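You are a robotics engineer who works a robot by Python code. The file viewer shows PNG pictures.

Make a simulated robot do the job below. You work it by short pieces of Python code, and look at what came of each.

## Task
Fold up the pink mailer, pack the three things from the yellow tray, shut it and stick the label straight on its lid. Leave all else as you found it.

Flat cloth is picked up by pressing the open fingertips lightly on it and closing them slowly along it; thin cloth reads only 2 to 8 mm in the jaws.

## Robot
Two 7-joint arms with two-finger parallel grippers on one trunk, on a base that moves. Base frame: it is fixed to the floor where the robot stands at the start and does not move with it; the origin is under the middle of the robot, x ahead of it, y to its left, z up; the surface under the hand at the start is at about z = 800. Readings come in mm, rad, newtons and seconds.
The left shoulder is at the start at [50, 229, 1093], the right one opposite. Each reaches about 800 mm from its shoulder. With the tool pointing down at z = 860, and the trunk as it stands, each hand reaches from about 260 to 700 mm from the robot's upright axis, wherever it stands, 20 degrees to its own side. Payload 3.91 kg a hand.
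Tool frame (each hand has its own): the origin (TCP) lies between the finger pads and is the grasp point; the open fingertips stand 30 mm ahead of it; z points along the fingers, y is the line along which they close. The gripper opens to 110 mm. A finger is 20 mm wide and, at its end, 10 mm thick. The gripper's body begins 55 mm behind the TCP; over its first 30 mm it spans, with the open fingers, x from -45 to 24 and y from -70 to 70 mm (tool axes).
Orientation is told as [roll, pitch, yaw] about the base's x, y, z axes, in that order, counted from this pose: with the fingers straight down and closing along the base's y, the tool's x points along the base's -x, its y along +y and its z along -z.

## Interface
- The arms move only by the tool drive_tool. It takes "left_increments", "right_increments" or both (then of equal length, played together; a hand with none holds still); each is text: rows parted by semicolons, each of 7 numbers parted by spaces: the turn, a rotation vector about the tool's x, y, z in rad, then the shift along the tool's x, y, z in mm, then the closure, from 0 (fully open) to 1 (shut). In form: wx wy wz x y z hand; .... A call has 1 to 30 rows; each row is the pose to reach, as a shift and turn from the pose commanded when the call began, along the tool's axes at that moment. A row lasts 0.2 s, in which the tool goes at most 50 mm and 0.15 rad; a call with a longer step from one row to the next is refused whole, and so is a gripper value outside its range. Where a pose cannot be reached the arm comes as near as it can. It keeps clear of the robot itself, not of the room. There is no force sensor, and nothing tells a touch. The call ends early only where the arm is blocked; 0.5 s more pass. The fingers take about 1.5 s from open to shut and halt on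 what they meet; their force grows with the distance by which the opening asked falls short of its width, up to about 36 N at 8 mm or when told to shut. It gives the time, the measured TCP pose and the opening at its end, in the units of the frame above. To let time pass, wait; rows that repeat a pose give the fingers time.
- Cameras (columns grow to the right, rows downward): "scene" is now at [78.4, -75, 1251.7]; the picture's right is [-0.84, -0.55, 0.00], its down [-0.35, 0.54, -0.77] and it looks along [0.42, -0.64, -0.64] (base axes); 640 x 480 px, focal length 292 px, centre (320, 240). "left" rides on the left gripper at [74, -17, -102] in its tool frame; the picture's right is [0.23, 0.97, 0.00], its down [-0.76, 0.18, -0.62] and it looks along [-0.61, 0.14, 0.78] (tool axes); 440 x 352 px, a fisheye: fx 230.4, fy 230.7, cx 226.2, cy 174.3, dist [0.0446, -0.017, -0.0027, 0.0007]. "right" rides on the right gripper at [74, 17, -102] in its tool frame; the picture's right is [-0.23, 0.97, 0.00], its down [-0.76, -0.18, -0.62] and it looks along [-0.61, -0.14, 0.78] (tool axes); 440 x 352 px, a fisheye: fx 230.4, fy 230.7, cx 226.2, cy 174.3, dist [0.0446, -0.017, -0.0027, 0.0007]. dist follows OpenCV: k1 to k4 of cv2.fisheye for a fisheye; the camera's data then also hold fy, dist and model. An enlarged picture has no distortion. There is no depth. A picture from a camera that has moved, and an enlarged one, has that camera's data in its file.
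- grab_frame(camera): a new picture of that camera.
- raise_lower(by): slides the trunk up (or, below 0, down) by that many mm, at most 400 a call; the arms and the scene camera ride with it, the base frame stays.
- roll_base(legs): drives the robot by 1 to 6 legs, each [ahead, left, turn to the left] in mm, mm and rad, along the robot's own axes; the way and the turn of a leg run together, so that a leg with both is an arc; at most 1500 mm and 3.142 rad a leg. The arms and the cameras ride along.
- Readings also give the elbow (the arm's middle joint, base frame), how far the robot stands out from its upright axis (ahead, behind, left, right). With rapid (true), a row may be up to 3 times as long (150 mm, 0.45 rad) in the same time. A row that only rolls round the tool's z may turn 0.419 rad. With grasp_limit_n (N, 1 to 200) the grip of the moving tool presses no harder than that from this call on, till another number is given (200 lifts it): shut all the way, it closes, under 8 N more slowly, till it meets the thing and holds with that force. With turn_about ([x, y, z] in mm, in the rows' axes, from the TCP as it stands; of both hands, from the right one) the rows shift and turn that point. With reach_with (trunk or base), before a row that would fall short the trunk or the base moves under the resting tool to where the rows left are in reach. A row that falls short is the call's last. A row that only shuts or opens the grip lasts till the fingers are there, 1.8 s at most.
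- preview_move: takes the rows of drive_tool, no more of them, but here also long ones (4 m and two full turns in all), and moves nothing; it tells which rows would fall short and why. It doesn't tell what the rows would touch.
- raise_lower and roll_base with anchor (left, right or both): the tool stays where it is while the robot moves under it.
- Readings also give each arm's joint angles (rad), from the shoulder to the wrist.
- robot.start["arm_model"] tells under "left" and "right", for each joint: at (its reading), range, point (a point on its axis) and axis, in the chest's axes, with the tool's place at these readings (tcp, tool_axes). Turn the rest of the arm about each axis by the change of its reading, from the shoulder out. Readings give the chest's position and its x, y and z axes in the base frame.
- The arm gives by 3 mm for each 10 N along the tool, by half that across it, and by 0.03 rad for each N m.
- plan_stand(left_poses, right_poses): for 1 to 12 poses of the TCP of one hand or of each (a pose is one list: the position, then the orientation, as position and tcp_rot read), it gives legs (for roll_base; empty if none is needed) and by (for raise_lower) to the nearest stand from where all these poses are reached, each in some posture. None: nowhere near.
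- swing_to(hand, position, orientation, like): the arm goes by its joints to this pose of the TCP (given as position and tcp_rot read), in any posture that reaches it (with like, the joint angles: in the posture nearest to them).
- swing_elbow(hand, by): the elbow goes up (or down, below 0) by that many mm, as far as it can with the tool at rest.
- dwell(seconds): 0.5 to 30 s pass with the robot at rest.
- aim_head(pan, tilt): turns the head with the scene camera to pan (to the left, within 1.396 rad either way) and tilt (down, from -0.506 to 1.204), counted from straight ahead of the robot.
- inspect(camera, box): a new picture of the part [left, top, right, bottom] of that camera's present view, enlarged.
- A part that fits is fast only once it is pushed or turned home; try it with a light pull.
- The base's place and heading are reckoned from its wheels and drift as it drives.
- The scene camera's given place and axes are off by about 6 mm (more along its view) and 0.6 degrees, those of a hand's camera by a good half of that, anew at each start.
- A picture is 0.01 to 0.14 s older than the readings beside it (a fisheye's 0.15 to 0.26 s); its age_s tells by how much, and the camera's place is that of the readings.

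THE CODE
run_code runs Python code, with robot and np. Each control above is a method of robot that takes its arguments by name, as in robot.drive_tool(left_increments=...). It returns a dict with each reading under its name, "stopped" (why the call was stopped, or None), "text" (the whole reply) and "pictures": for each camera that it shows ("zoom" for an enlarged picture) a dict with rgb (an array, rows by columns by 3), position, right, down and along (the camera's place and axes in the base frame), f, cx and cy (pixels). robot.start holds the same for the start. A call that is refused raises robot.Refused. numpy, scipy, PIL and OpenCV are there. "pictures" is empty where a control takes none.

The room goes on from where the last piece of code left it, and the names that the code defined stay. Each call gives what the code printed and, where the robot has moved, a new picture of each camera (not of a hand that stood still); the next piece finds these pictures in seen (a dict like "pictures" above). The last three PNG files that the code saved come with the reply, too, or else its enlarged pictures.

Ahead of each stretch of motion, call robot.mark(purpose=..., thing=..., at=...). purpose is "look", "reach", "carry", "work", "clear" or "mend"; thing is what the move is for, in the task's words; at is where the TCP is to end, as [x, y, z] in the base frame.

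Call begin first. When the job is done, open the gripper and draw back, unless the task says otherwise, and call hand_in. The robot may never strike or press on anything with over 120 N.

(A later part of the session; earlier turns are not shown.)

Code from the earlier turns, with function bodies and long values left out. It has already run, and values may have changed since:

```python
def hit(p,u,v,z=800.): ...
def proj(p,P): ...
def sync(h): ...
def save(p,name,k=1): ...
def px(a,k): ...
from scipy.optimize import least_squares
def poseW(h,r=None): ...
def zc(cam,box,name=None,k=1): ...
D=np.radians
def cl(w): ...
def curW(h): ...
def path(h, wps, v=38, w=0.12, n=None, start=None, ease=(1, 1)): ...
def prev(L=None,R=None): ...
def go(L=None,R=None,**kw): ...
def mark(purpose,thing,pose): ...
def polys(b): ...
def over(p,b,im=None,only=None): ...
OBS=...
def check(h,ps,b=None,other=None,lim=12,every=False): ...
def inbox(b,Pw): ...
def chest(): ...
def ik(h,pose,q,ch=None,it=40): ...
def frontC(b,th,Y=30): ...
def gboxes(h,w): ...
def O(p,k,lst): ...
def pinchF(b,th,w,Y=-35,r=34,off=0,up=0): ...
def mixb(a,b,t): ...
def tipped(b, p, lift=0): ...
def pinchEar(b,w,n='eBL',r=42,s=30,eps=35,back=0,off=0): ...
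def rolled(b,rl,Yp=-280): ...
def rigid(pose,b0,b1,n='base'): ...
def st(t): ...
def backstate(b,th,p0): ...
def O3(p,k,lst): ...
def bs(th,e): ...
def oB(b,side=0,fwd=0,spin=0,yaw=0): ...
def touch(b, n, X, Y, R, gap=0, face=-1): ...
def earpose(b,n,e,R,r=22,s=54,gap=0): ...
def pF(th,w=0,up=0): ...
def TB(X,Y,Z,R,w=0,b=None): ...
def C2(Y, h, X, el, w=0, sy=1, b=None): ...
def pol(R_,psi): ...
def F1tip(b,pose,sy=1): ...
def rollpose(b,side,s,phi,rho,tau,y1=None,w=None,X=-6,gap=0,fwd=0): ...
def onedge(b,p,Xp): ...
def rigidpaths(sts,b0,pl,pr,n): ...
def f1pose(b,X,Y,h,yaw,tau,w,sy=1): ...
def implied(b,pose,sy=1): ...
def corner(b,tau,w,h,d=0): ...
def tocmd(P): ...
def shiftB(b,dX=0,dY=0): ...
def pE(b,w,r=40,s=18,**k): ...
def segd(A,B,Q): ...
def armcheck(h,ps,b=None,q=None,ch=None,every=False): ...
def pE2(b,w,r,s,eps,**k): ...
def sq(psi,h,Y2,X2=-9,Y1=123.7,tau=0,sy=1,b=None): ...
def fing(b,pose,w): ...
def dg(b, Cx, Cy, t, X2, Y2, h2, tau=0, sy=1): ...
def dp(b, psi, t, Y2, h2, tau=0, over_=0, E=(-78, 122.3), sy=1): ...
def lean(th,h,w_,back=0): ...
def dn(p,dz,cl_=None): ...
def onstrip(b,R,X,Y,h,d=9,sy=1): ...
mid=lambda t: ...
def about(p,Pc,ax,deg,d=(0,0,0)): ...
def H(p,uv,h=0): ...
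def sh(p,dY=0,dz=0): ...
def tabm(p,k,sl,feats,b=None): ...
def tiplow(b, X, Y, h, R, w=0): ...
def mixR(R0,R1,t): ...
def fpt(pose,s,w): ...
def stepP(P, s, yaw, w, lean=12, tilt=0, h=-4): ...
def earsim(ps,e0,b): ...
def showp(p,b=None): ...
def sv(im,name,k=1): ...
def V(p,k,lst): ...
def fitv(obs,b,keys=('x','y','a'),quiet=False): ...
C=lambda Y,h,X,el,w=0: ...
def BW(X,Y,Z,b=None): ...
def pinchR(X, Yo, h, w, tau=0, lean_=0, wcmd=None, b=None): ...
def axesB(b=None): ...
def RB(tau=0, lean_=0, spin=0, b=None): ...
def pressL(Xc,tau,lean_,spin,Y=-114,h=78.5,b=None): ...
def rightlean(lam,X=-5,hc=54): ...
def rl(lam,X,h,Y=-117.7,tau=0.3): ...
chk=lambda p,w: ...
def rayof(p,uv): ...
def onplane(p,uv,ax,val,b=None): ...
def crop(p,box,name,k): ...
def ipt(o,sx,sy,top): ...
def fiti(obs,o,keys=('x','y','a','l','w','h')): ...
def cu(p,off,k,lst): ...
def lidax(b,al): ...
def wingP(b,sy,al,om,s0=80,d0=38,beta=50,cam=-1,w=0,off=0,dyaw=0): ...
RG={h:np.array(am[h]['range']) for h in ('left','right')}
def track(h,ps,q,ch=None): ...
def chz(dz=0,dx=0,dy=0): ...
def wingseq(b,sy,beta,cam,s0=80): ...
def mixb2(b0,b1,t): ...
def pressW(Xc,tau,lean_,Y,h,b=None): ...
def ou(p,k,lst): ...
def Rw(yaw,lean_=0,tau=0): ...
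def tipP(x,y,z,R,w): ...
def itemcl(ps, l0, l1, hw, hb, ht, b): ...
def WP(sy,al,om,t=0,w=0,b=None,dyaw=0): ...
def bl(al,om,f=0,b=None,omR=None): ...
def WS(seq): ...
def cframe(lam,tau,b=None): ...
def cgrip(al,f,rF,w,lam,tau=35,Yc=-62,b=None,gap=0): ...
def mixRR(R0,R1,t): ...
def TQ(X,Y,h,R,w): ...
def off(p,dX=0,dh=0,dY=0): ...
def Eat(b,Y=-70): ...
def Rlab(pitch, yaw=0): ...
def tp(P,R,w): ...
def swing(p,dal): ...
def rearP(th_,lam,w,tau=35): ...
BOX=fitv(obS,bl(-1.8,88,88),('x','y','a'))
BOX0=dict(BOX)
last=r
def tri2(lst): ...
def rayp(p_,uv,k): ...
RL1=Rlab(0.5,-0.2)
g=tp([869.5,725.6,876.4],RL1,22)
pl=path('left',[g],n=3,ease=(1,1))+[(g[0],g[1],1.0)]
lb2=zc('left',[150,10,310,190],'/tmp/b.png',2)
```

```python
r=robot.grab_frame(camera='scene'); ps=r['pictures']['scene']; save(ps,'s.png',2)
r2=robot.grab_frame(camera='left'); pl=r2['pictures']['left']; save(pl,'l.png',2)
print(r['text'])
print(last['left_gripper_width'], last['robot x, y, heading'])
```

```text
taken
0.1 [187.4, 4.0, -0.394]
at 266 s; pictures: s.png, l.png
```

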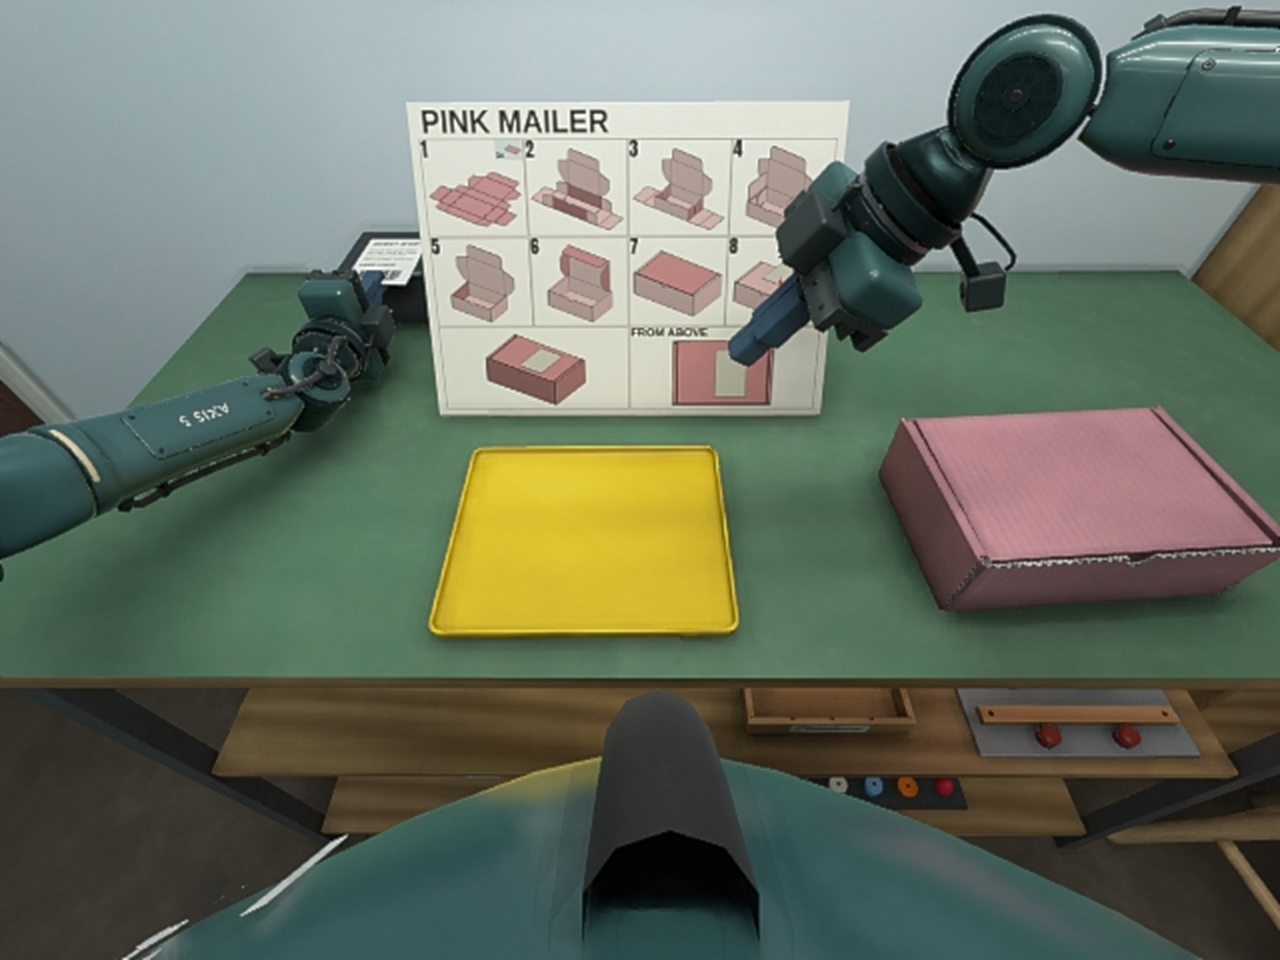

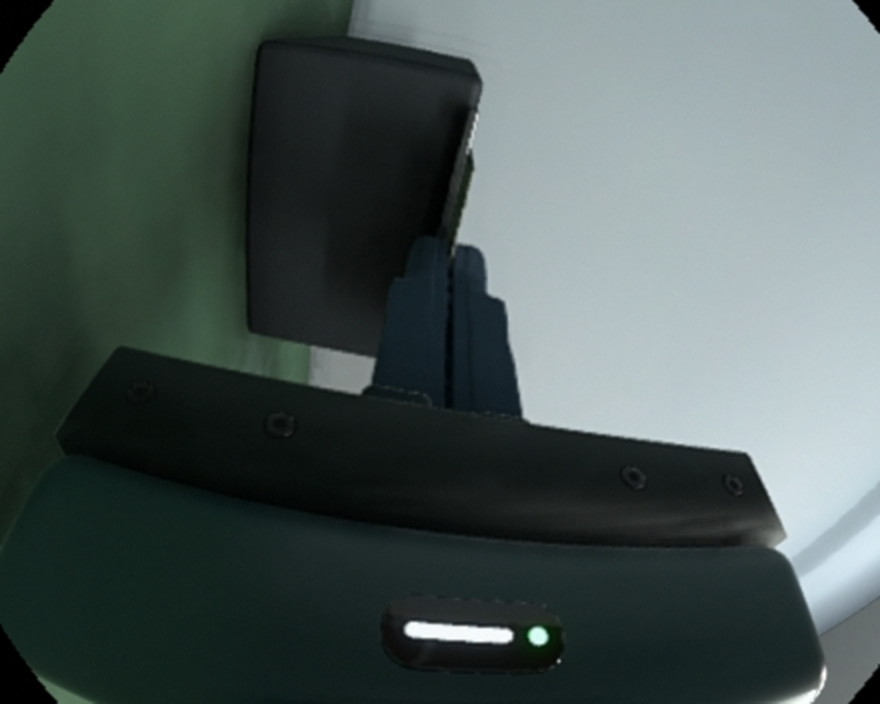

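```python
pd0=zc('scene',[150,100,230,160],'z0.png',1.5)
pb0=zc('scene',[200,40,440,220],'z1.png',1.5)
print(pd0['rgb'].shape)
RL1=curW('left')[1]
T0=curW('left')[0]+30*RL1[:,2]; print(T0)
L=path('left',[tp(T0+[-18,0,9],RL1,0)],v=6)
print(len(L), cl(0)); prev(L)
```

```text
(480, 640, 3)
[869.5 725.6 876.4]
5 1.0
preview 5 rows: every row is in reach
at 266 s; pictures: scene, z0.png, z1.png
```

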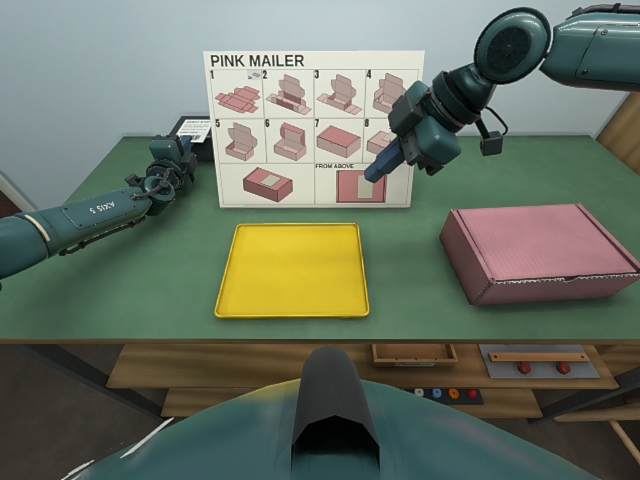

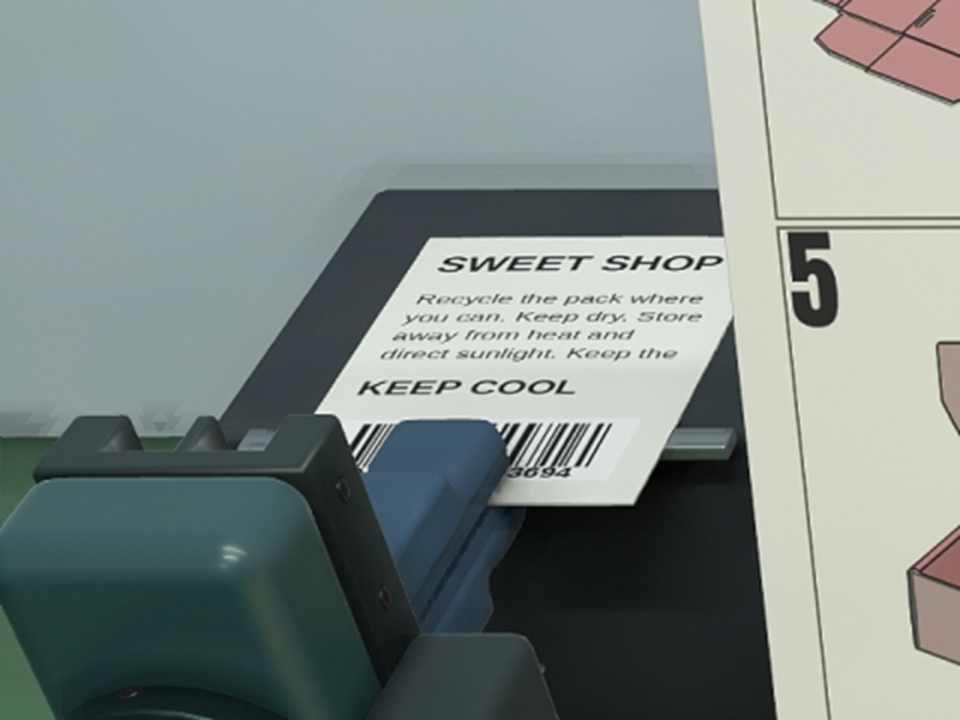

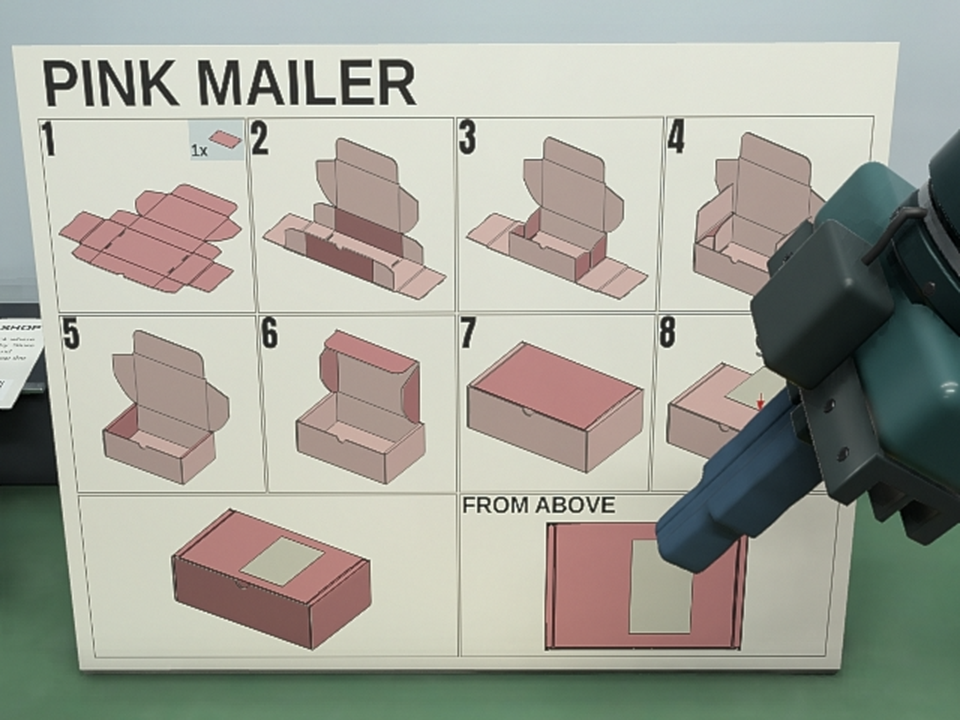

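```python
L=path('left',[tp(T0+[-7,0,18],RL1,0)],v=6)
mark('work','label: peel it off the dispenser',L[-1])
r=go(L)
pd1=zc('scene',[150,100,230,160],'z0.png',1.5)
r2=robot.grab_frame(camera='left'); pl=r2['pictures']['left']; save(pl,'l.png',2)
```

```text
left tcp [833.2 727.3 894.6] tip [863.2 727.1 894.4] err [ 0.7  1.6 -0.1] rot err [-0.    -0.002 -0.003] w 0.1 q [1.171, 0.696, -1.546, 1.072, -0.84, -0.515, 0.749] elbow [ 375.  819. 1000.]
clock 268.0 chest [  95.5  405.3 1098.9]
at 268 s; pictures: scene, left, z0.png, l.png
```

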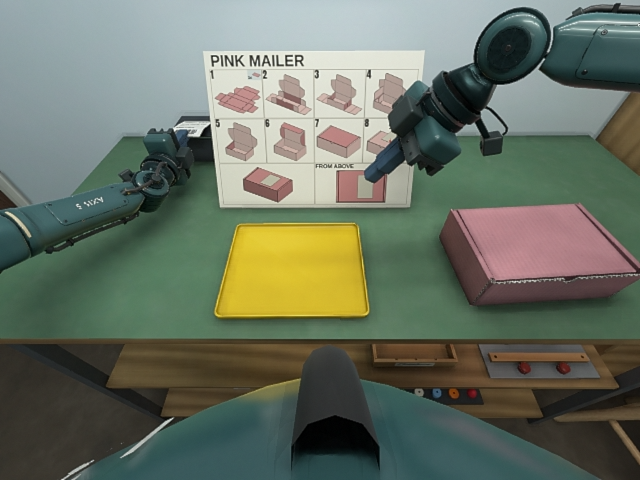

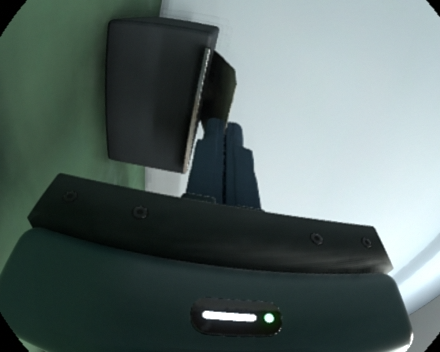

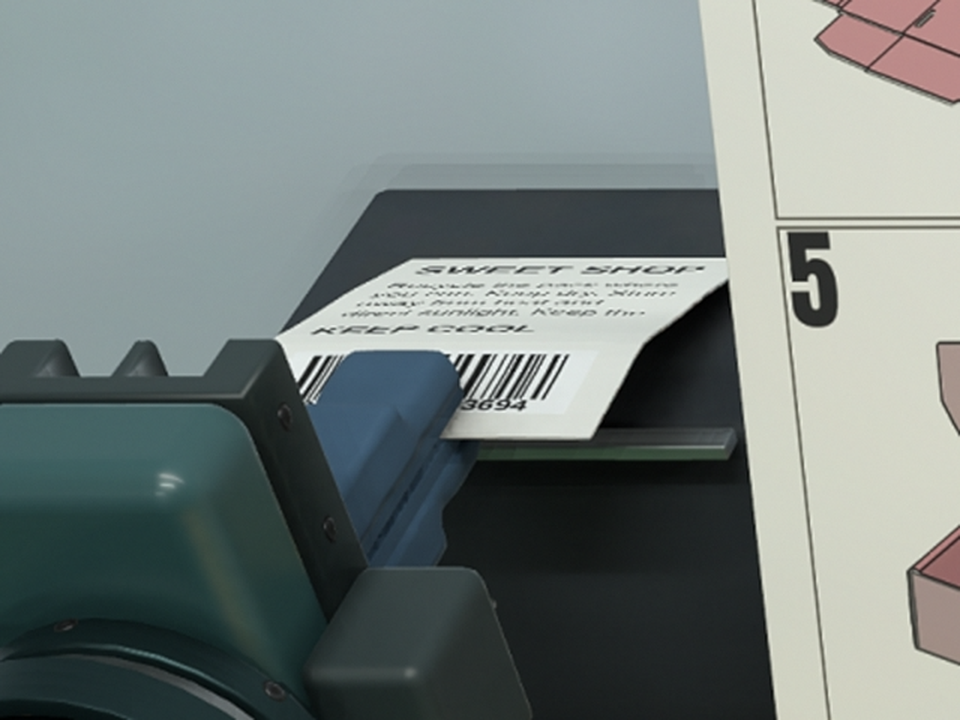

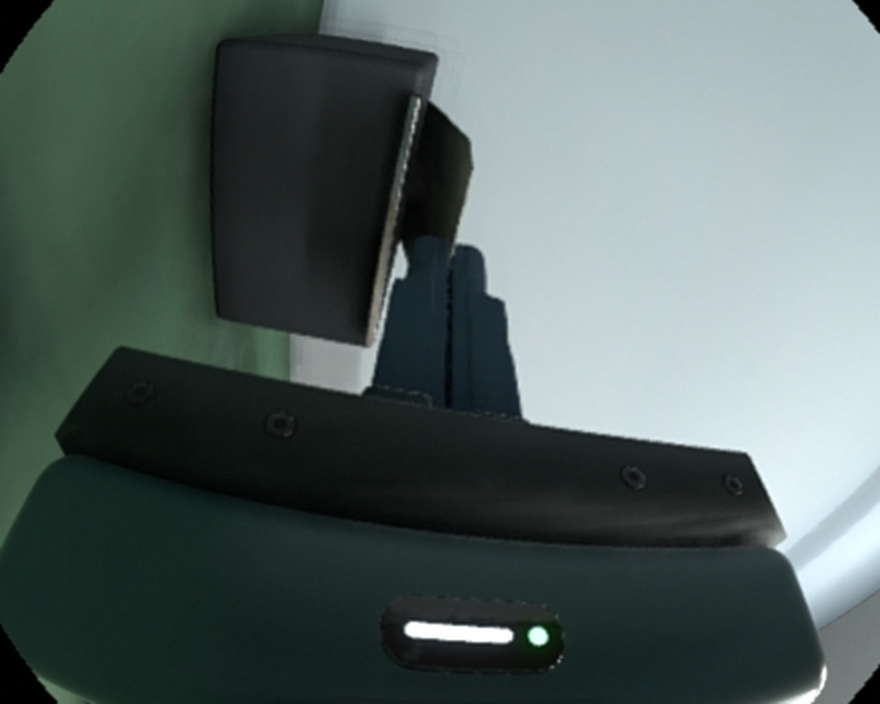

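```python
c_now,C_now=chest(); print(c_now,C_now)
qL=np.array(last['left_joint angles']); qR=np.array(last['right_joint angles'])
T1=curW('left')[0]+30*RL1[:,2]
out=path('left',[tp([835,727,940],Rlab(2,0),0),tp([740,727,985],Rlab(10,1),0),tp([585,700,1000],Rlab(24,3.8),0)],v=36)
qs,we,mm=track('left',out,qL); print(len(out),we,mm,qs[-1].round(2))
prev(out); armcheck('left',out); check('left',out,lim=40)
for bx,by in [(0,0),(0,40),(-30,0),(-30,60),(20,0),(0,-30)]:
    ch=(c_now+np.array([bx-97,by-405,0]),C_now)
    st=(out[-1][0]+np.array([bx-97,by-405,0]),out[-1][1],1)
    fin=tp(BW(-40,-20.4,86),Rlab(28,3.8),0)
    p2=path('left',[tp(BW(-25,-20.4,170),Rlab(28,3.8),0),fin,tp(BW(-100,-20.4,118),Rlab(28,3.8),0)],start=st)
    q2,we,mm=track('left',p2,qs[-1],ch)
    q,e,er,P=ik('left',fin,q2[-3],ch)
    print(bx,by,round(we,1),round(mm,2),q.round(2),'elbow',P[3].round(0),'wrist',P[5].round(0))
print(RG['left'])
```

```text
[  95.485  405.285 1098.9  ] [[ 1.    -0.001  0.   ]
 [ 0.001  1.     0.   ]
 [ 0.     0.     1.   ]]
11 0.003394475538258855 0.06469921347772845 [ 1.69  1.4  -1.73  2.45  0.42 -1.14 -0.15]
preview 11 rows: every row is in reach
left arm nearest {}
left 11 rows; nearest: {'block/board': (38.5, 0)}
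0 0 0.0 0.07 [ 1.57  0.24 -1.94  2.02  0.4  -1.67  0.43] elbow [ 354.  284. 1093.] wrist [308.   5. 992.]
0 40 0.0 0.06 [ 1.62  0.09 -1.97  1.91  0.49 -1.65  0.49] elbow [ 359.  278. 1107.] wrist [308.   5. 992.]
-30 0 0.0 0.08 [ 1.46  0.28 -1.82  1.93  0.32 -1.62  0.28] elbow [ 319.  297. 1062.] wrist [308.   5. 992.]
-30 60 0.0 0.07 [ 1.46  0.09 -1.81  1.76  0.37 -1.64  0.29] elbow [ 327.  297. 1061.] wrist [308.   5. 992.]
20 0 0.0 0.06 [ 1.72  0.16 -2.08  2.07  0.51 -1.65  0.62] elbow [ 375.  260. 1136.] wrist [308.   5. 992.]
0 -30 0.0 0.07 [ 1.48  0.37 -1.86  2.09  0.3  -1.68  0.33] elbow [ 342.  294. 1066.] wrist [308.   5. 992.]
[[-1.152  2.967]
 [-0.401  2.566]
 [-2.566  2.566]
 [ 0.035  2.513]
 [-2.862  2.862]
 [-2.007  2.007]
 [-3.002  3.002]]
at 268 s; pictures: scene
```

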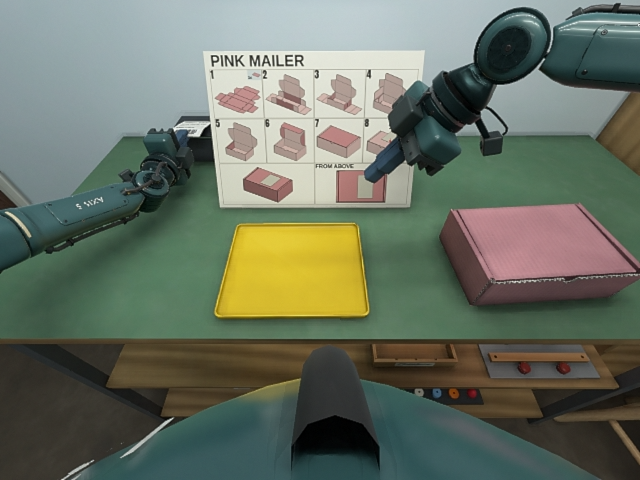

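```python
out=path('left',[tp([845,727,945],Rlab(1,0),0,24),] if False else [tp([848,727,942],Rlab(1,0),0)+(22,),tp([760,727,985],Rlab(4,0),0),tp([635,700,990],Rlab(10,2),0),tp([590,590,985],Rlab(16,3.8),0)],v=38)
qs,we,mm=track('left',out,qL); print(len(out),we,mm,qs[-1].round(2))
ok=prev(out); armcheck('left',out); check('left',out,other=curW('right'),lim=40)
Bd=OBS['board']
for p in out:
    T=p[0]+30*p[1][:,2]
    # label volume: up to 100 ahead, up to 90 down, +-38 wide
    Q=np.array([T+p[1][:,2]*a+p[1][:,0]*b+np.array([0,0,-c]) for a in (0,50,100) for b in(-38,0,38) for c in (0,30,60)])
    d=np.min(np.linalg.norm(Q[:,None]-Bd[None],axis=2))
    print(T.round(0),round(d))
```

```text
13 0.0032169494188963354 0.062064908347441605 [ 1.46  0.94 -1.69  2.44  0.08 -1.56  0.08]
preview 13 rows: every row is in reach
left arm nearest {}
left 13 rows; nearest: {'block/board': (38.4, 0)}
[862. 726. 905.] 138
[856. 727. 925.] 128
[847. 727. 944.] 116
[822. 727. 963.] 90
[783. 727. 980.] 59
[747. 727. 986.] 47
[708. 722. 989.] 44
[669. 714. 990.] 37
[639. 702. 990.] 26
[620. 684. 989.] 13
[604. 653. 988.] 25
[593. 612. 986.] 34
[590. 590. 985.] 37
at 268 s; pictures: scene
```

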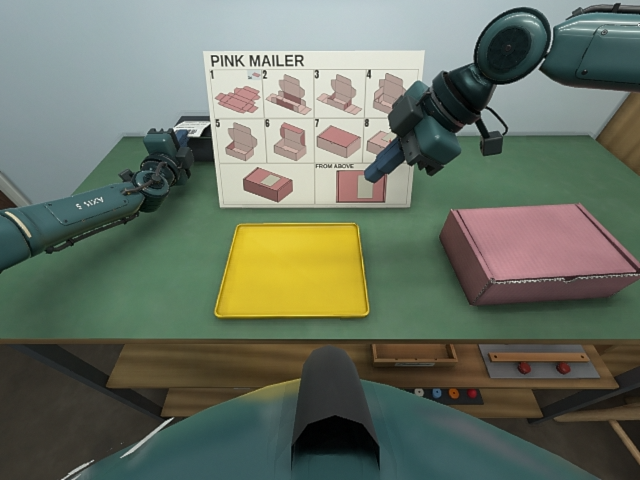

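```python
out=path('left',[tp([848,728,942],Rlab(1,0),0)+(22,),tp([760,730,985],Rlab(3,0),0),tp([622,712,985],Rlab(6,2),0),tp([580,580,980],Rlab(12,3.8),0)],v=38)
qs,we,mm=track('left',out,qL); print(len(out),we,mm,qs[-1].round(2),max(q[3] for q in qs))
ok=prev(out)
dm=[]
for p in out:
    T=p[0]+30*p[1][:,2]
    Q=np.array([T+p[1][:,2]*a+p[1][:,0]*b+np.array([0,0,-c]) for a,c in ((0,0),(50,0),(100,0),(50,30),(85,50),(40,80)) for b in(-38,0,38)])
    dm.append(round(np.min(np.linalg.norm(Q[:,None]-Bd[None],axis=2))))
print(dm)
if ok and min(dm)>20:
    mark('carry','label',out[-1])
    r=go(out)
    r2=robot.grab_frame(camera='left'); pl=r2['pictures']['left']; save(pl,'l.png',2)
```

```text
14 0.003537825650962543 0.035880453933981205 [ 1.36  0.9  -1.68  2.46 -0.09 -1.63  0.08] 2.4773895460660187
preview 14 rows: every row is in reach
[138, 128, 117, 92, 62, 50, 50, 47, 41, 42, 43, 53, 59, 60]
left tcp [550.6 578.8 984.9] tip [579.9 580.9 978.7] err [-0.1  0.8 -1.3] rot err [ 0.006 -0.     0.002] w 0.1 q [1.347, 0.899, -1.679, 2.456, -0.093, -1.628, 0.077] elbow [ 350.  864. 1051.]
clock 271.2 chest [  94.3  405.5 1099.8]
at 271 s; pictures: scene, left, l.png
```

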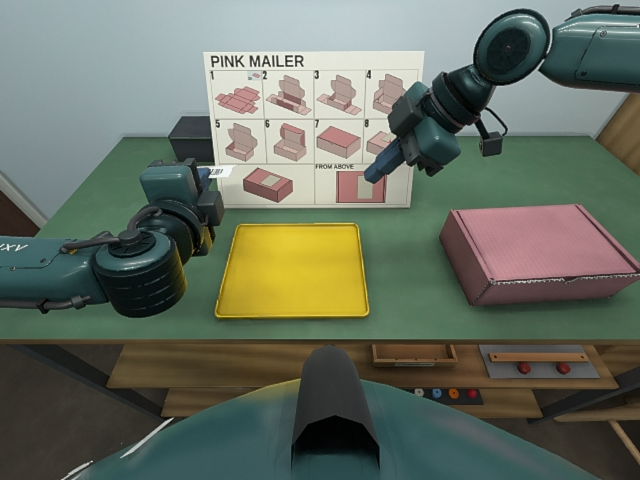

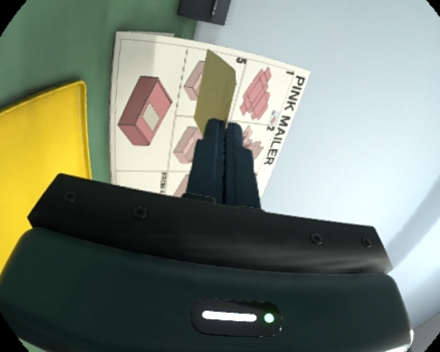

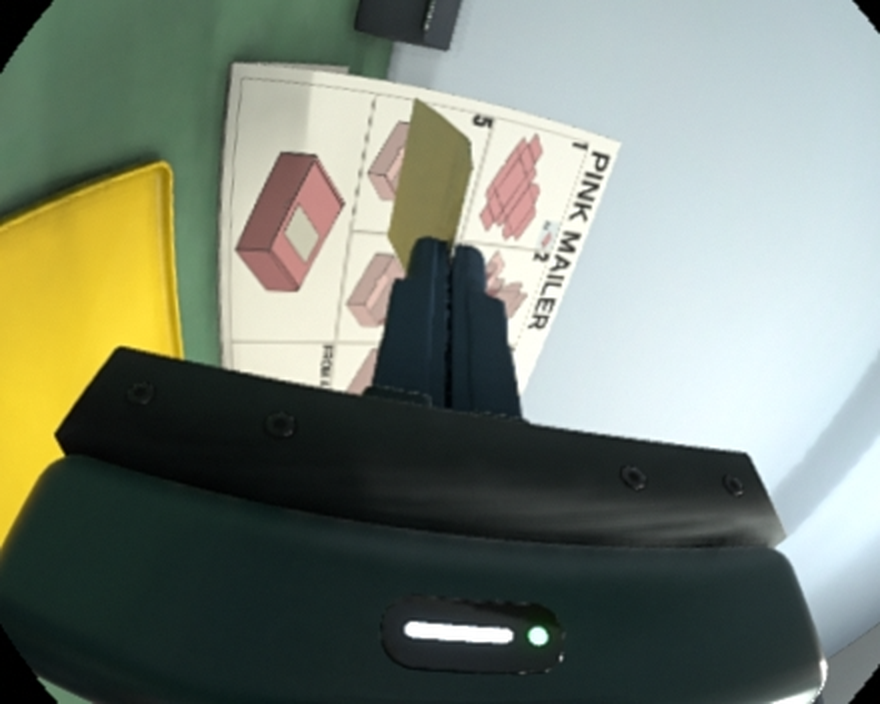

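```python
pz1=zc('left',[170,35,280,145],'z0.png',1.5)
pz2=zc('scene',[190,150,250,195],'z1.png',1.5)
pz3=zc('right',[0,0,440,352],'z2.png',1.5)
print(pz1['rgb'].shape,pz2['rgb'].shape,pz3['rgb'].shape)
PL,RLm=poseW('left'); print(PL,RLm)
```

```text
(440, 440, 3) (480, 640, 3) (440, 440, 3)
[550.592 578.839 984.9  ] [[-0.069  0.207  0.976]
 [ 0.998  0.008  0.068]
 [ 0.006  0.978 -0.207]]
at 271 s; pictures: z0.png, z1.png, z2.png
```

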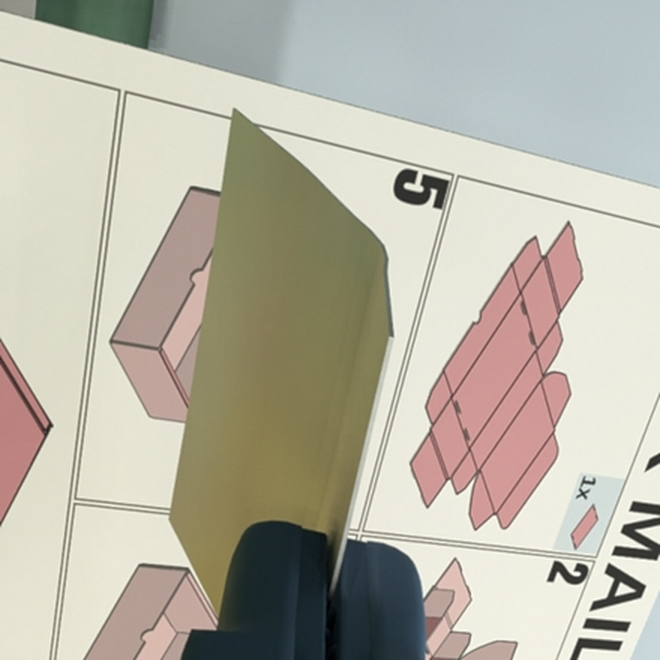

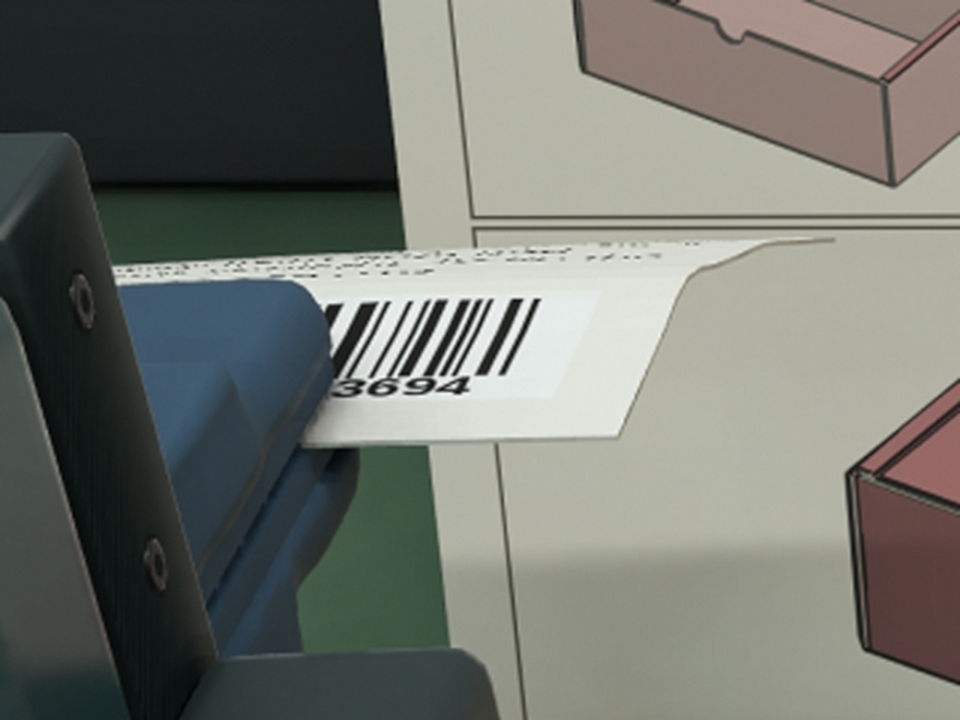

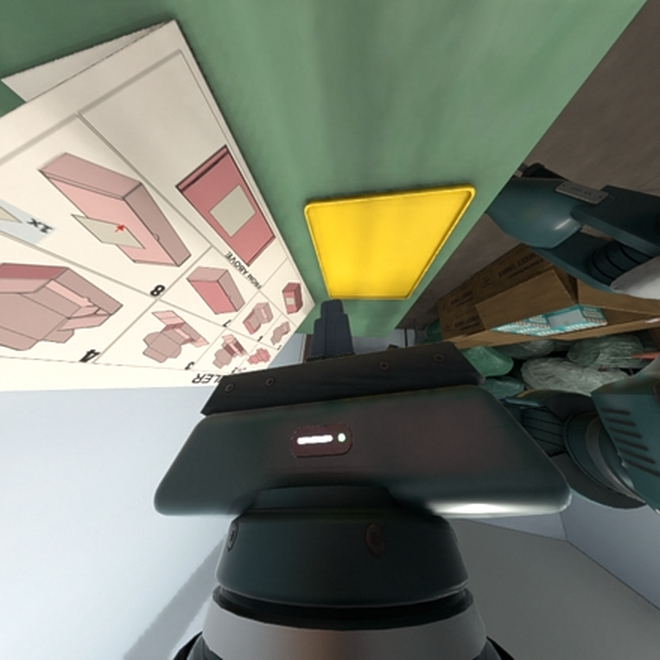

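```python
def labpts(v,P,R,s=(38,38,38)):
    x0,z0,psi,t1,t2,y0=v
    c,sn=np.cos(D(psi)),np.sin(D(psi))
    ez=np.array([sn,0,c]); ex=np.array([c,0,-sn]); ey=np.array([0,1,0.])
    p=np.array([x0,y0,z0]); C=[p]
    for Lk,a in zip(s,(0,t1,t1+t2)):
        p=p+Lk*(np.cos(D(a))*ez-np.sin(D(a))*ey); C.append(p)
    return {f'{sd}{i}':P+R@(C[i]+sg*38*ex) for i in range(4) for sd,sg in(('L',1),('R',-1),('C',0))}
obs=[(pz1,(234,108),'L3'),(pz1,(169,519),'R3'),(pz1,(384,247),'L1'),(pz1,(393,336),'L0'),
     (pz2,(619,436),'R0'),(pz2,(695,272),'R1'),(pz2,(770,244),'R2'),(pz2,(835,240),'R3')]
def fitlab(obs,P,R,shift=True):
    def f(v):
        pts=labpts(v[:6],P,R); o=[]
        for p,uv,n in obs:
            Q=pts[n]+(v[6:9] if p['cam']=='scene' else 0)
            d=np.linalg.norm(Q-np.array(p['position']))
            o+=list((np.array(proj(p,Q))[:2]-np.array(px(uv,1.5)))*d/p['f'])
        return o+list(v[6:9]*0.15)+[v[5]*0.5]
    s=least_squares(f,[0,13,0,20,3,0,0,0,0]); print(s.x.round(1),np.round(s.fun[:-4].reshape(-1,2),1).tolist()); return s.x
vl=fitlab(obs,PL,RLm)
pts=labpts(vl[:6],PL,RLm)
for k in ['C0','C1','C2','C3']: print(k,pts[k].round(1))
```

```text
[-0.2 16.8 -0.1 17.1  3.1  2.8 -1.2  0.6 -2.9] [[-0.4, -0.0], [-0.2, -0.2], [-0.1, -0.2], [0.1, 0.3], [0.2, 0.1], [-0.4, 0.5], [-0.1, -0.0], [0.4, -0.7]]
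C0 [567.6 579.8 984.2]
C1 [604.7 582.3 976.3]
C2 [637.9 584.7 957.8]
C3 [669.9 587.  937.6]
at 271 s; pictures: none, as the robot has not moved
```

```python
e=curW('left'); mark('carry','label',(e[0]+np.array([-100,-400,0]),e[1],1))
r=robot.roll_base(legs=[[-100,-400,0]])
last=r; sync('left'); sync('right')
print(r['text'])
print(chest()); print(poseW('left'),poseW('right'))
```

```text
clock: 275.2
left_position: [428.5, -330.6, 984.1]
left_tcp_rot: [1.362, 0.004, -1.888]
left_gripper_width: 0.1
left_joint angles: [1.347, 0.901, -1.679, 2.456, -0.094, -1.627, 0.079]
left_elbow: [349.4, 11.1, 1051.4]
right_position: [358.0, -586.5, 988.2]
right_tcp_rot: [-0.254, -0.545, 1.362]
right_gripper_width: 0.0
right_joint angles: [1.89, 0.77, -1.838, 1.794, 1.997, -0.92, -0.773]
right_elbow: [32.7, -822.6, 1168.0]
trunk travel left (down, up): [-319.0, 184.0]
robot x, y, heading: [-61.2, -324.8, -0.384]
stands out: [537.0, 295.0, 521.0, 498.0]
chest position: [-59.1, -320.3, 1099.6]
chest axes: [[0.9267, -0.3758, 0.0], [0.3758, 0.9267, -0.0003], [0.0001, 0.0003, 1.0]]
head pan, tilt: [-0.002, 0.848]
(array([  -3.924,    9.849, 1099.6  ]), array([[ 1.   , -0.013, -0.   ],
       [ 0.013,  1.   ,  0.   ],
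       [ 0.   , -0.   ,  1.   ]]))
(array([449.556, 189.336, 984.1  ]), array([[-0.081,  0.207,  0.975],
       [ 0.997,  0.013,  0.08 ],
       [ 0.004,  0.978, -0.207]])) (array([483.747, -73.887, 988.2  ]), array([[ 0.161, -0.975,  0.152],
       [-0.84 , -0.054,  0.54 ],
       [-0.518, -0.215, -0.828]]))
at 275 s; pictures: scene, right, left
```

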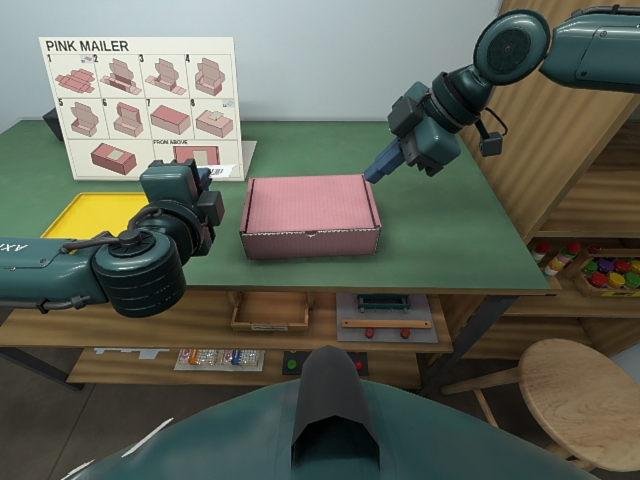

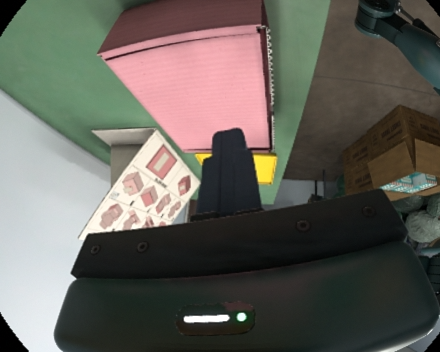

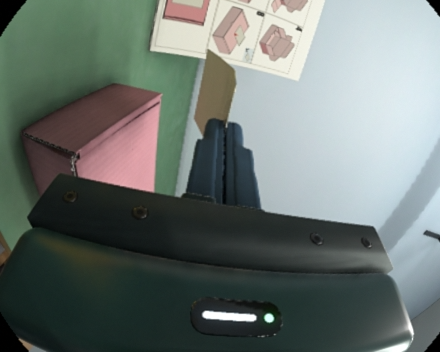

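```python
pa=zc('scene',[230,155,390,275]); save(pa,'z0.png',2)
sv(over(pa,bl(-1.8,88,88),only=['sL','sR','lid','front']),'z1.png',2)
pr=zc('right',[80,0,300,200]); save(pr,'z2.png',2)
print(polys(BOX).keys())
```

```text
dict_keys(['base', 'F', 'B', 'lid', 'flap', 'eFL', 'eBL', 'wL', 'sL', 'tL', 'rL', 'eFR', 'eBR', 'wR', 'sR', 'tR', 'rR'])
at 275 s; pictures: z0.png, z1.png, z2.png
```

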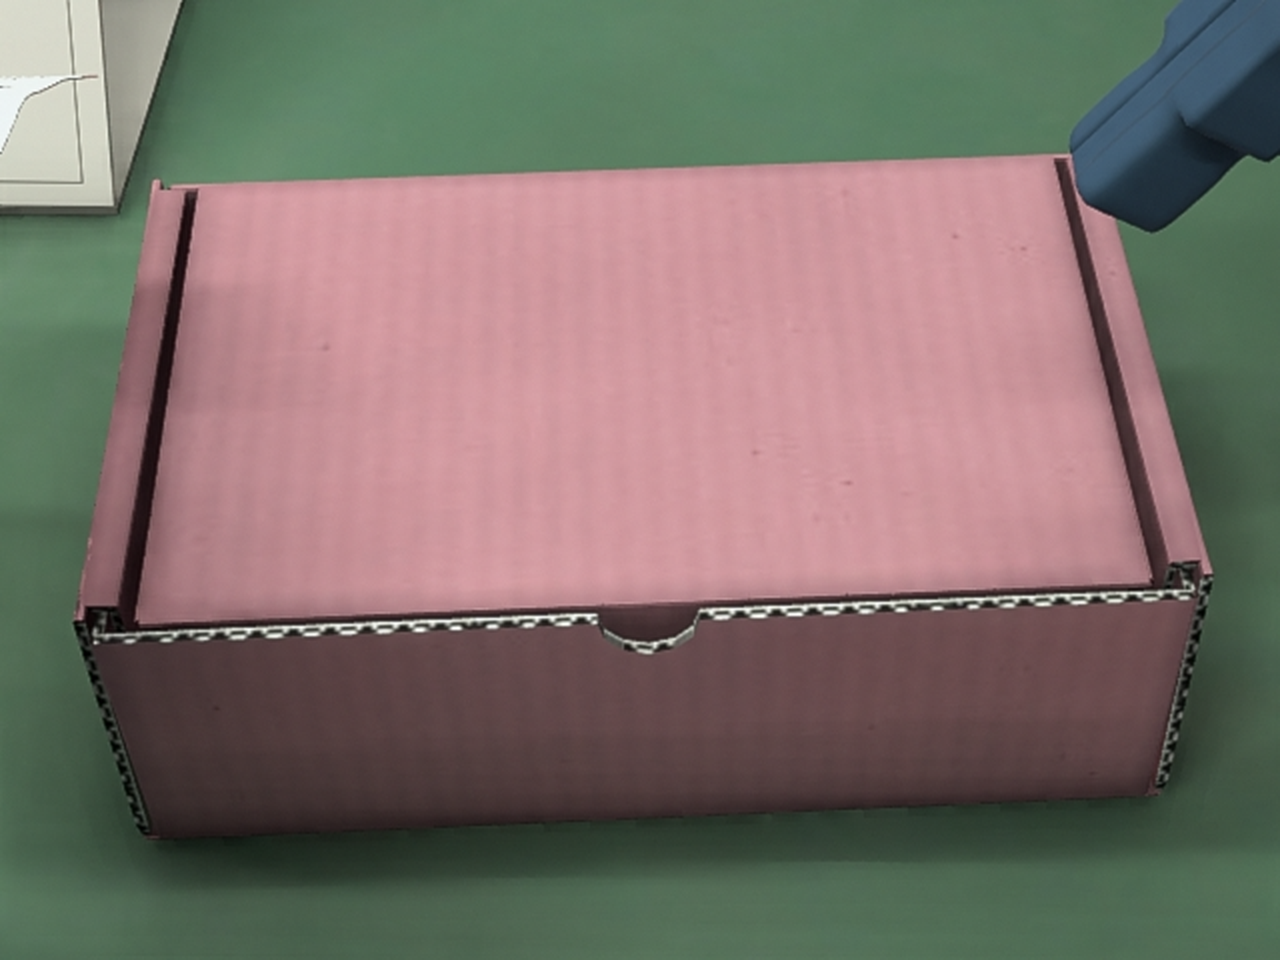

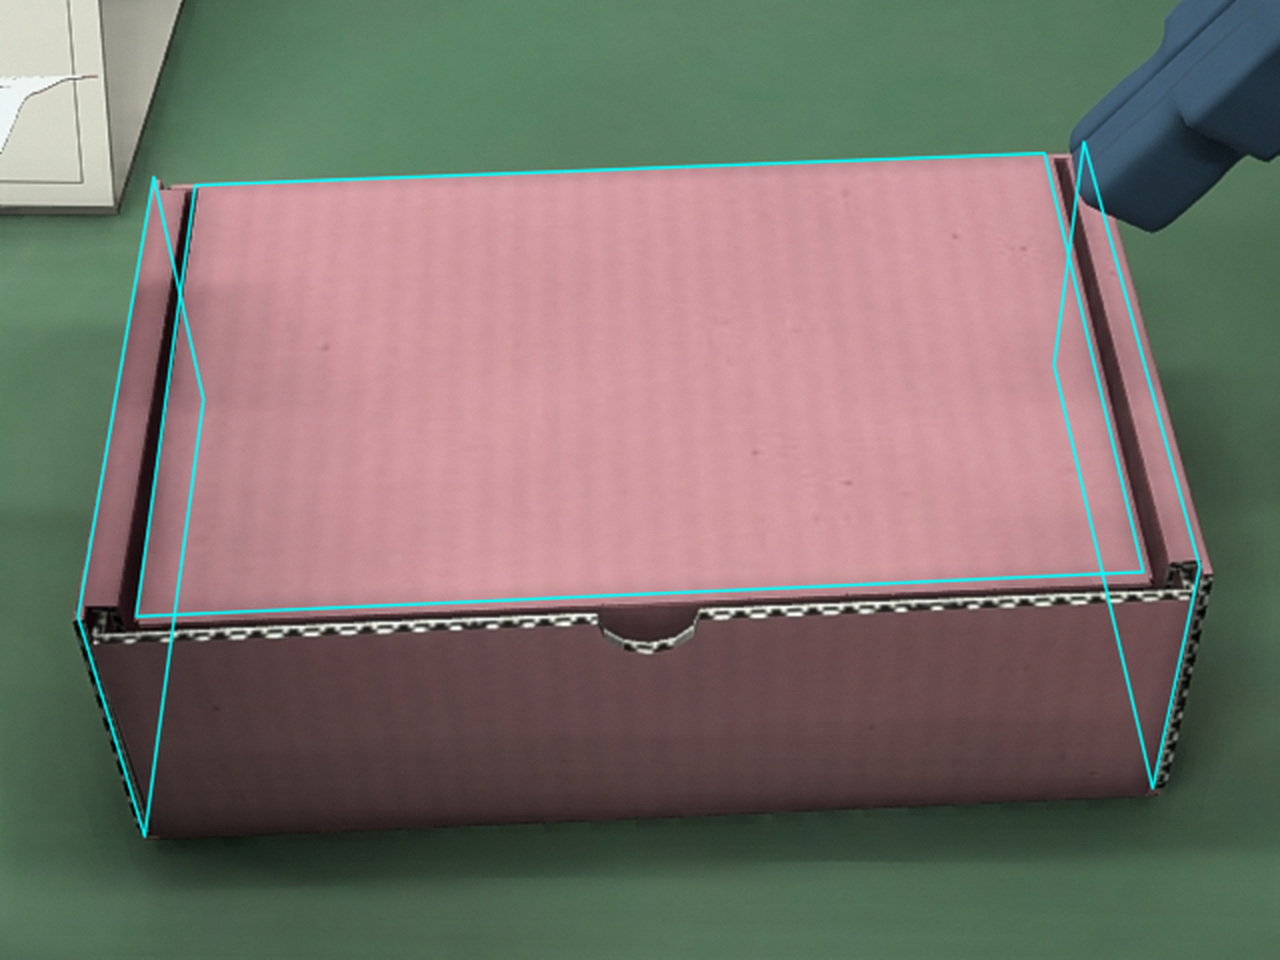

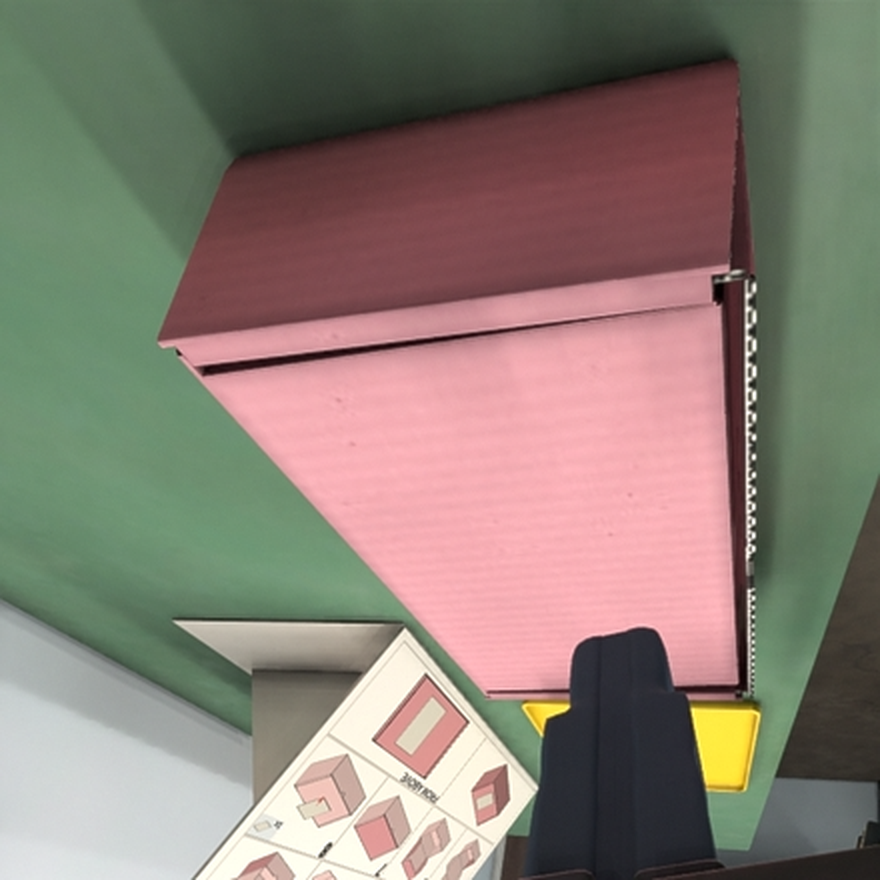

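```python
b=bl(-1.8,88,88)
b2=fitv(V(pa,2,[((146,838),'sL',0),((77,621),'sL',1),((155,180),'sL',2),((1158,795),'sR',0),((1210,574),'sR',1)]),b,('x','y','a'))
for uv,z in [((197,187),878.5),((1053,156),878.5),((1151,583),874),((136,623),874)]:
    u,v=px(uv,2); P=hit(pa,u,v,z); print(P.round(1),np.round(inbox(b2,P),1))
# same corners triangulated with the right camera
for uv,uv2 in [((1151,583),(722,305)),((1053,156),(203,378)),((136,623),(735,685)),((197,187),(487,690))]:
    P,e=tri2([(pa,uv,2),(pr,uv2,2)]); print(P.round(1),e,np.round(inbox(b2,P),1))
pz2b=zc('scene',[190,150,250,195],'z1.png',1.5)
```

```text
{'x': 538.2, 'y': 39.6, 'a': 3.7} resid mm [[0.2, 0.7], [0.7, 0.0], [0.6, -0.1], [-0.3, -0.1], [-1.2, -0.1]]
[604.9 154.2 878.5] [ 73.9 110.1  75.5]
[619.1 -66.  878.5] [  73.9 -110.6   75.5]
[469.3 -74.9 874. ] [ -76.1 -109.9   71. ]
[456.1 144.5 874. ] [-75.2 110.   71. ]
[471.  -75.3 872.4] [0.1, 0.1] [ -74.5 -110.3   69.4]
[620.9 -66.3 877. ] [0.2, 0.2] [  75.7 -111.    74. ]
[459.1 145.7 871.5] [0.4, 0.4] [-72.2 110.9  68.5]
[606.7 154.7 875.9] [1.0, 1.0] [ 75.7 110.5  72.9]
at 275 s; pictures: z1.png
```

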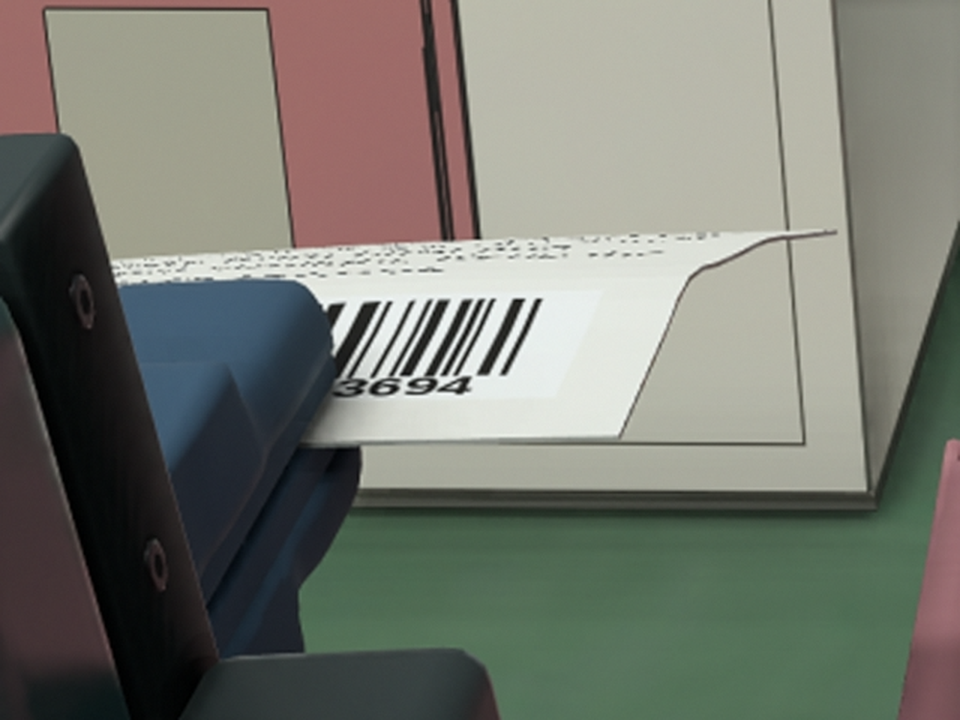

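```python
BOX.update(x=b2['x'],y=b2['y'],a=b2['a'])
try: BOX0.update(x=b2['x'],y=b2['y'],a=b2['a'])
except Exception as e: print(e)
bS=bl(-1.8,88,88); print({k:bS[k] for k in('x','y','a')})
hl=lambda X:72.5+0.031*X
YT=-20.4; AY=BOX['a']
RP=cframe(5,20)[2]
hovL=tp(BW(-37.5,YT,hl(57)+33+16),Rlab(6,AY),0)
hovR=tp(BW(42,YT-12,hl(42)+62),RP,0)
L=path('left',[tp(BW(-42,YT+45,160),Rlab(8,AY),0),hovL+(24,)],v=34)
R_=path('right',[tp(BW(20,YT-50,158),mixRR(curW('right')[1],RP,0.6) if False else cframe(8,25)[2],0),hovR],n=len(L))
print(len(L),len(R_))
prev(L,R_)
check('left',L,bS,R_,lim=25); check('right',R_,bS,L,lim=25)
armcheck('left',L,bS); armcheck('right',R_,bS)
# later rows
finL=tp(BW(-42.3,YT,hl(-42)+13),Rlab(20,AY),0)
L2=path('left',[finL],start=hovL,v=10)
q=last['left_joint angles']; qs,we,mm=track('left',L+L2,q); print(we,mm,qs[len(L)-1].round(2),qs[-1].round(2))
for X in (42,0): check('right',[tp(BW(X,YT,hl(X)),RP,0)],bS,finL,lim=30)
check('left',L2,bS,lim=15)
```

```text
{'x': 538.2366762772946, 'y': 39.60762090192837, 'a': 3.6745631325177612}
8 8
preview 8 rows: every row is in reach
left 8 rows; nearest: {}
right 8 rows; nearest: {}
left arm nearest {}
right arm nearest {}
0.006587167242152929 0.0844642031109788 [ 0.85  0.25 -1.42  1.98 -0.59 -1.67 -0.2 ] [ 0.79  0.23 -1.33  1.98 -0.37 -1.69 -0.27]
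right 1 rows; nearest: {'tip-/B': (24.7, 0), 'fin-/B': (29.5, 0), 'tip+/lid': (-0.8, 0), 'fin+/lid': (19.3, 0), 'tip-/lid': (-0.3, 0), 'fin-/lid': (20.1, 0)}
right 1 rows; nearest: {'tip+/lid': (-0.9, 0), 'fin+/lid': (19.5, 0), 'tip-/lid': (-0.3, 0), 'fin-/lid': (20.3, 0), 'tip+/hand': (26.9, 0), 'fin+/hand': (21.9, 0), 'tip-/hand': (36.9, 0), 'fin-/hand': (36.9, 0), 'rail/hand': (28.1, 0), 'body/hand': (33.1, 0)}
left 5 rows; nearest: {'fin-/F': (8.5, 4), 'tip-/lid': (5.7, 4), 'fin-/lid': (9.6, 4), 'fin-/flap': (9.8, 4), 'tip+/lid': (14.5, 4), 'tip-/flap': (14.7, 4)}
at 275 s; pictures: scene
```

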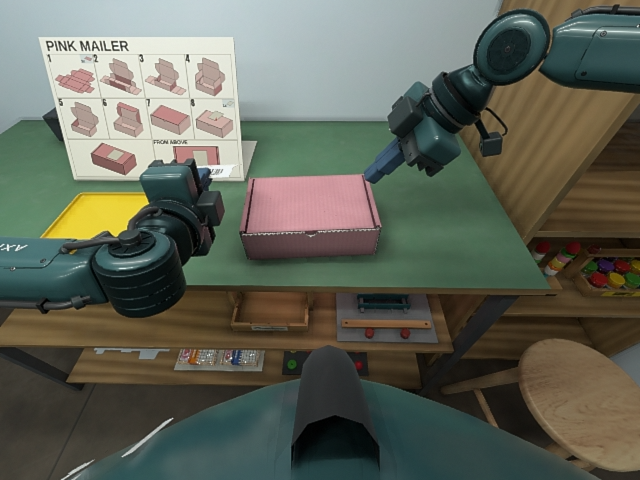

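```python
mark('carry','label',L[-1])
r=go(L,R_)
pr=zc('right',[90,0,350,200]); save(pr,'z0.png',2)
pa=zc('scene',[230,140,390,260]); save(pa,'z1.png',2)
```

```text
left tcp [471.1  15.5 930.6] tip [500.9  17.4 927.5] err [-1.2  0.6  1.2] rot err [ 0.002 -0.001 -0.   ] w 0.1 q [1.215, 0.243, -1.765, 1.976, -0.293, -1.827, 0.14] elbow [327. 296. 992.]
right tcp [581.1  -0.1 967.6] tip [582.7  10.3 939.5] err [0.6 0.3 0.7] rot err [0.002 0.007 0.001] w 0.0 q [1.787, 0.239, -1.826, 1.07, 2.07, -1.206, -0.894] elbow [ 346. -269. 1162.]
clock 278.0 chest [  -4.7   10.3 1100.3]
at 278 s; pictures: scene, right, left, z0.png, z1.png
```

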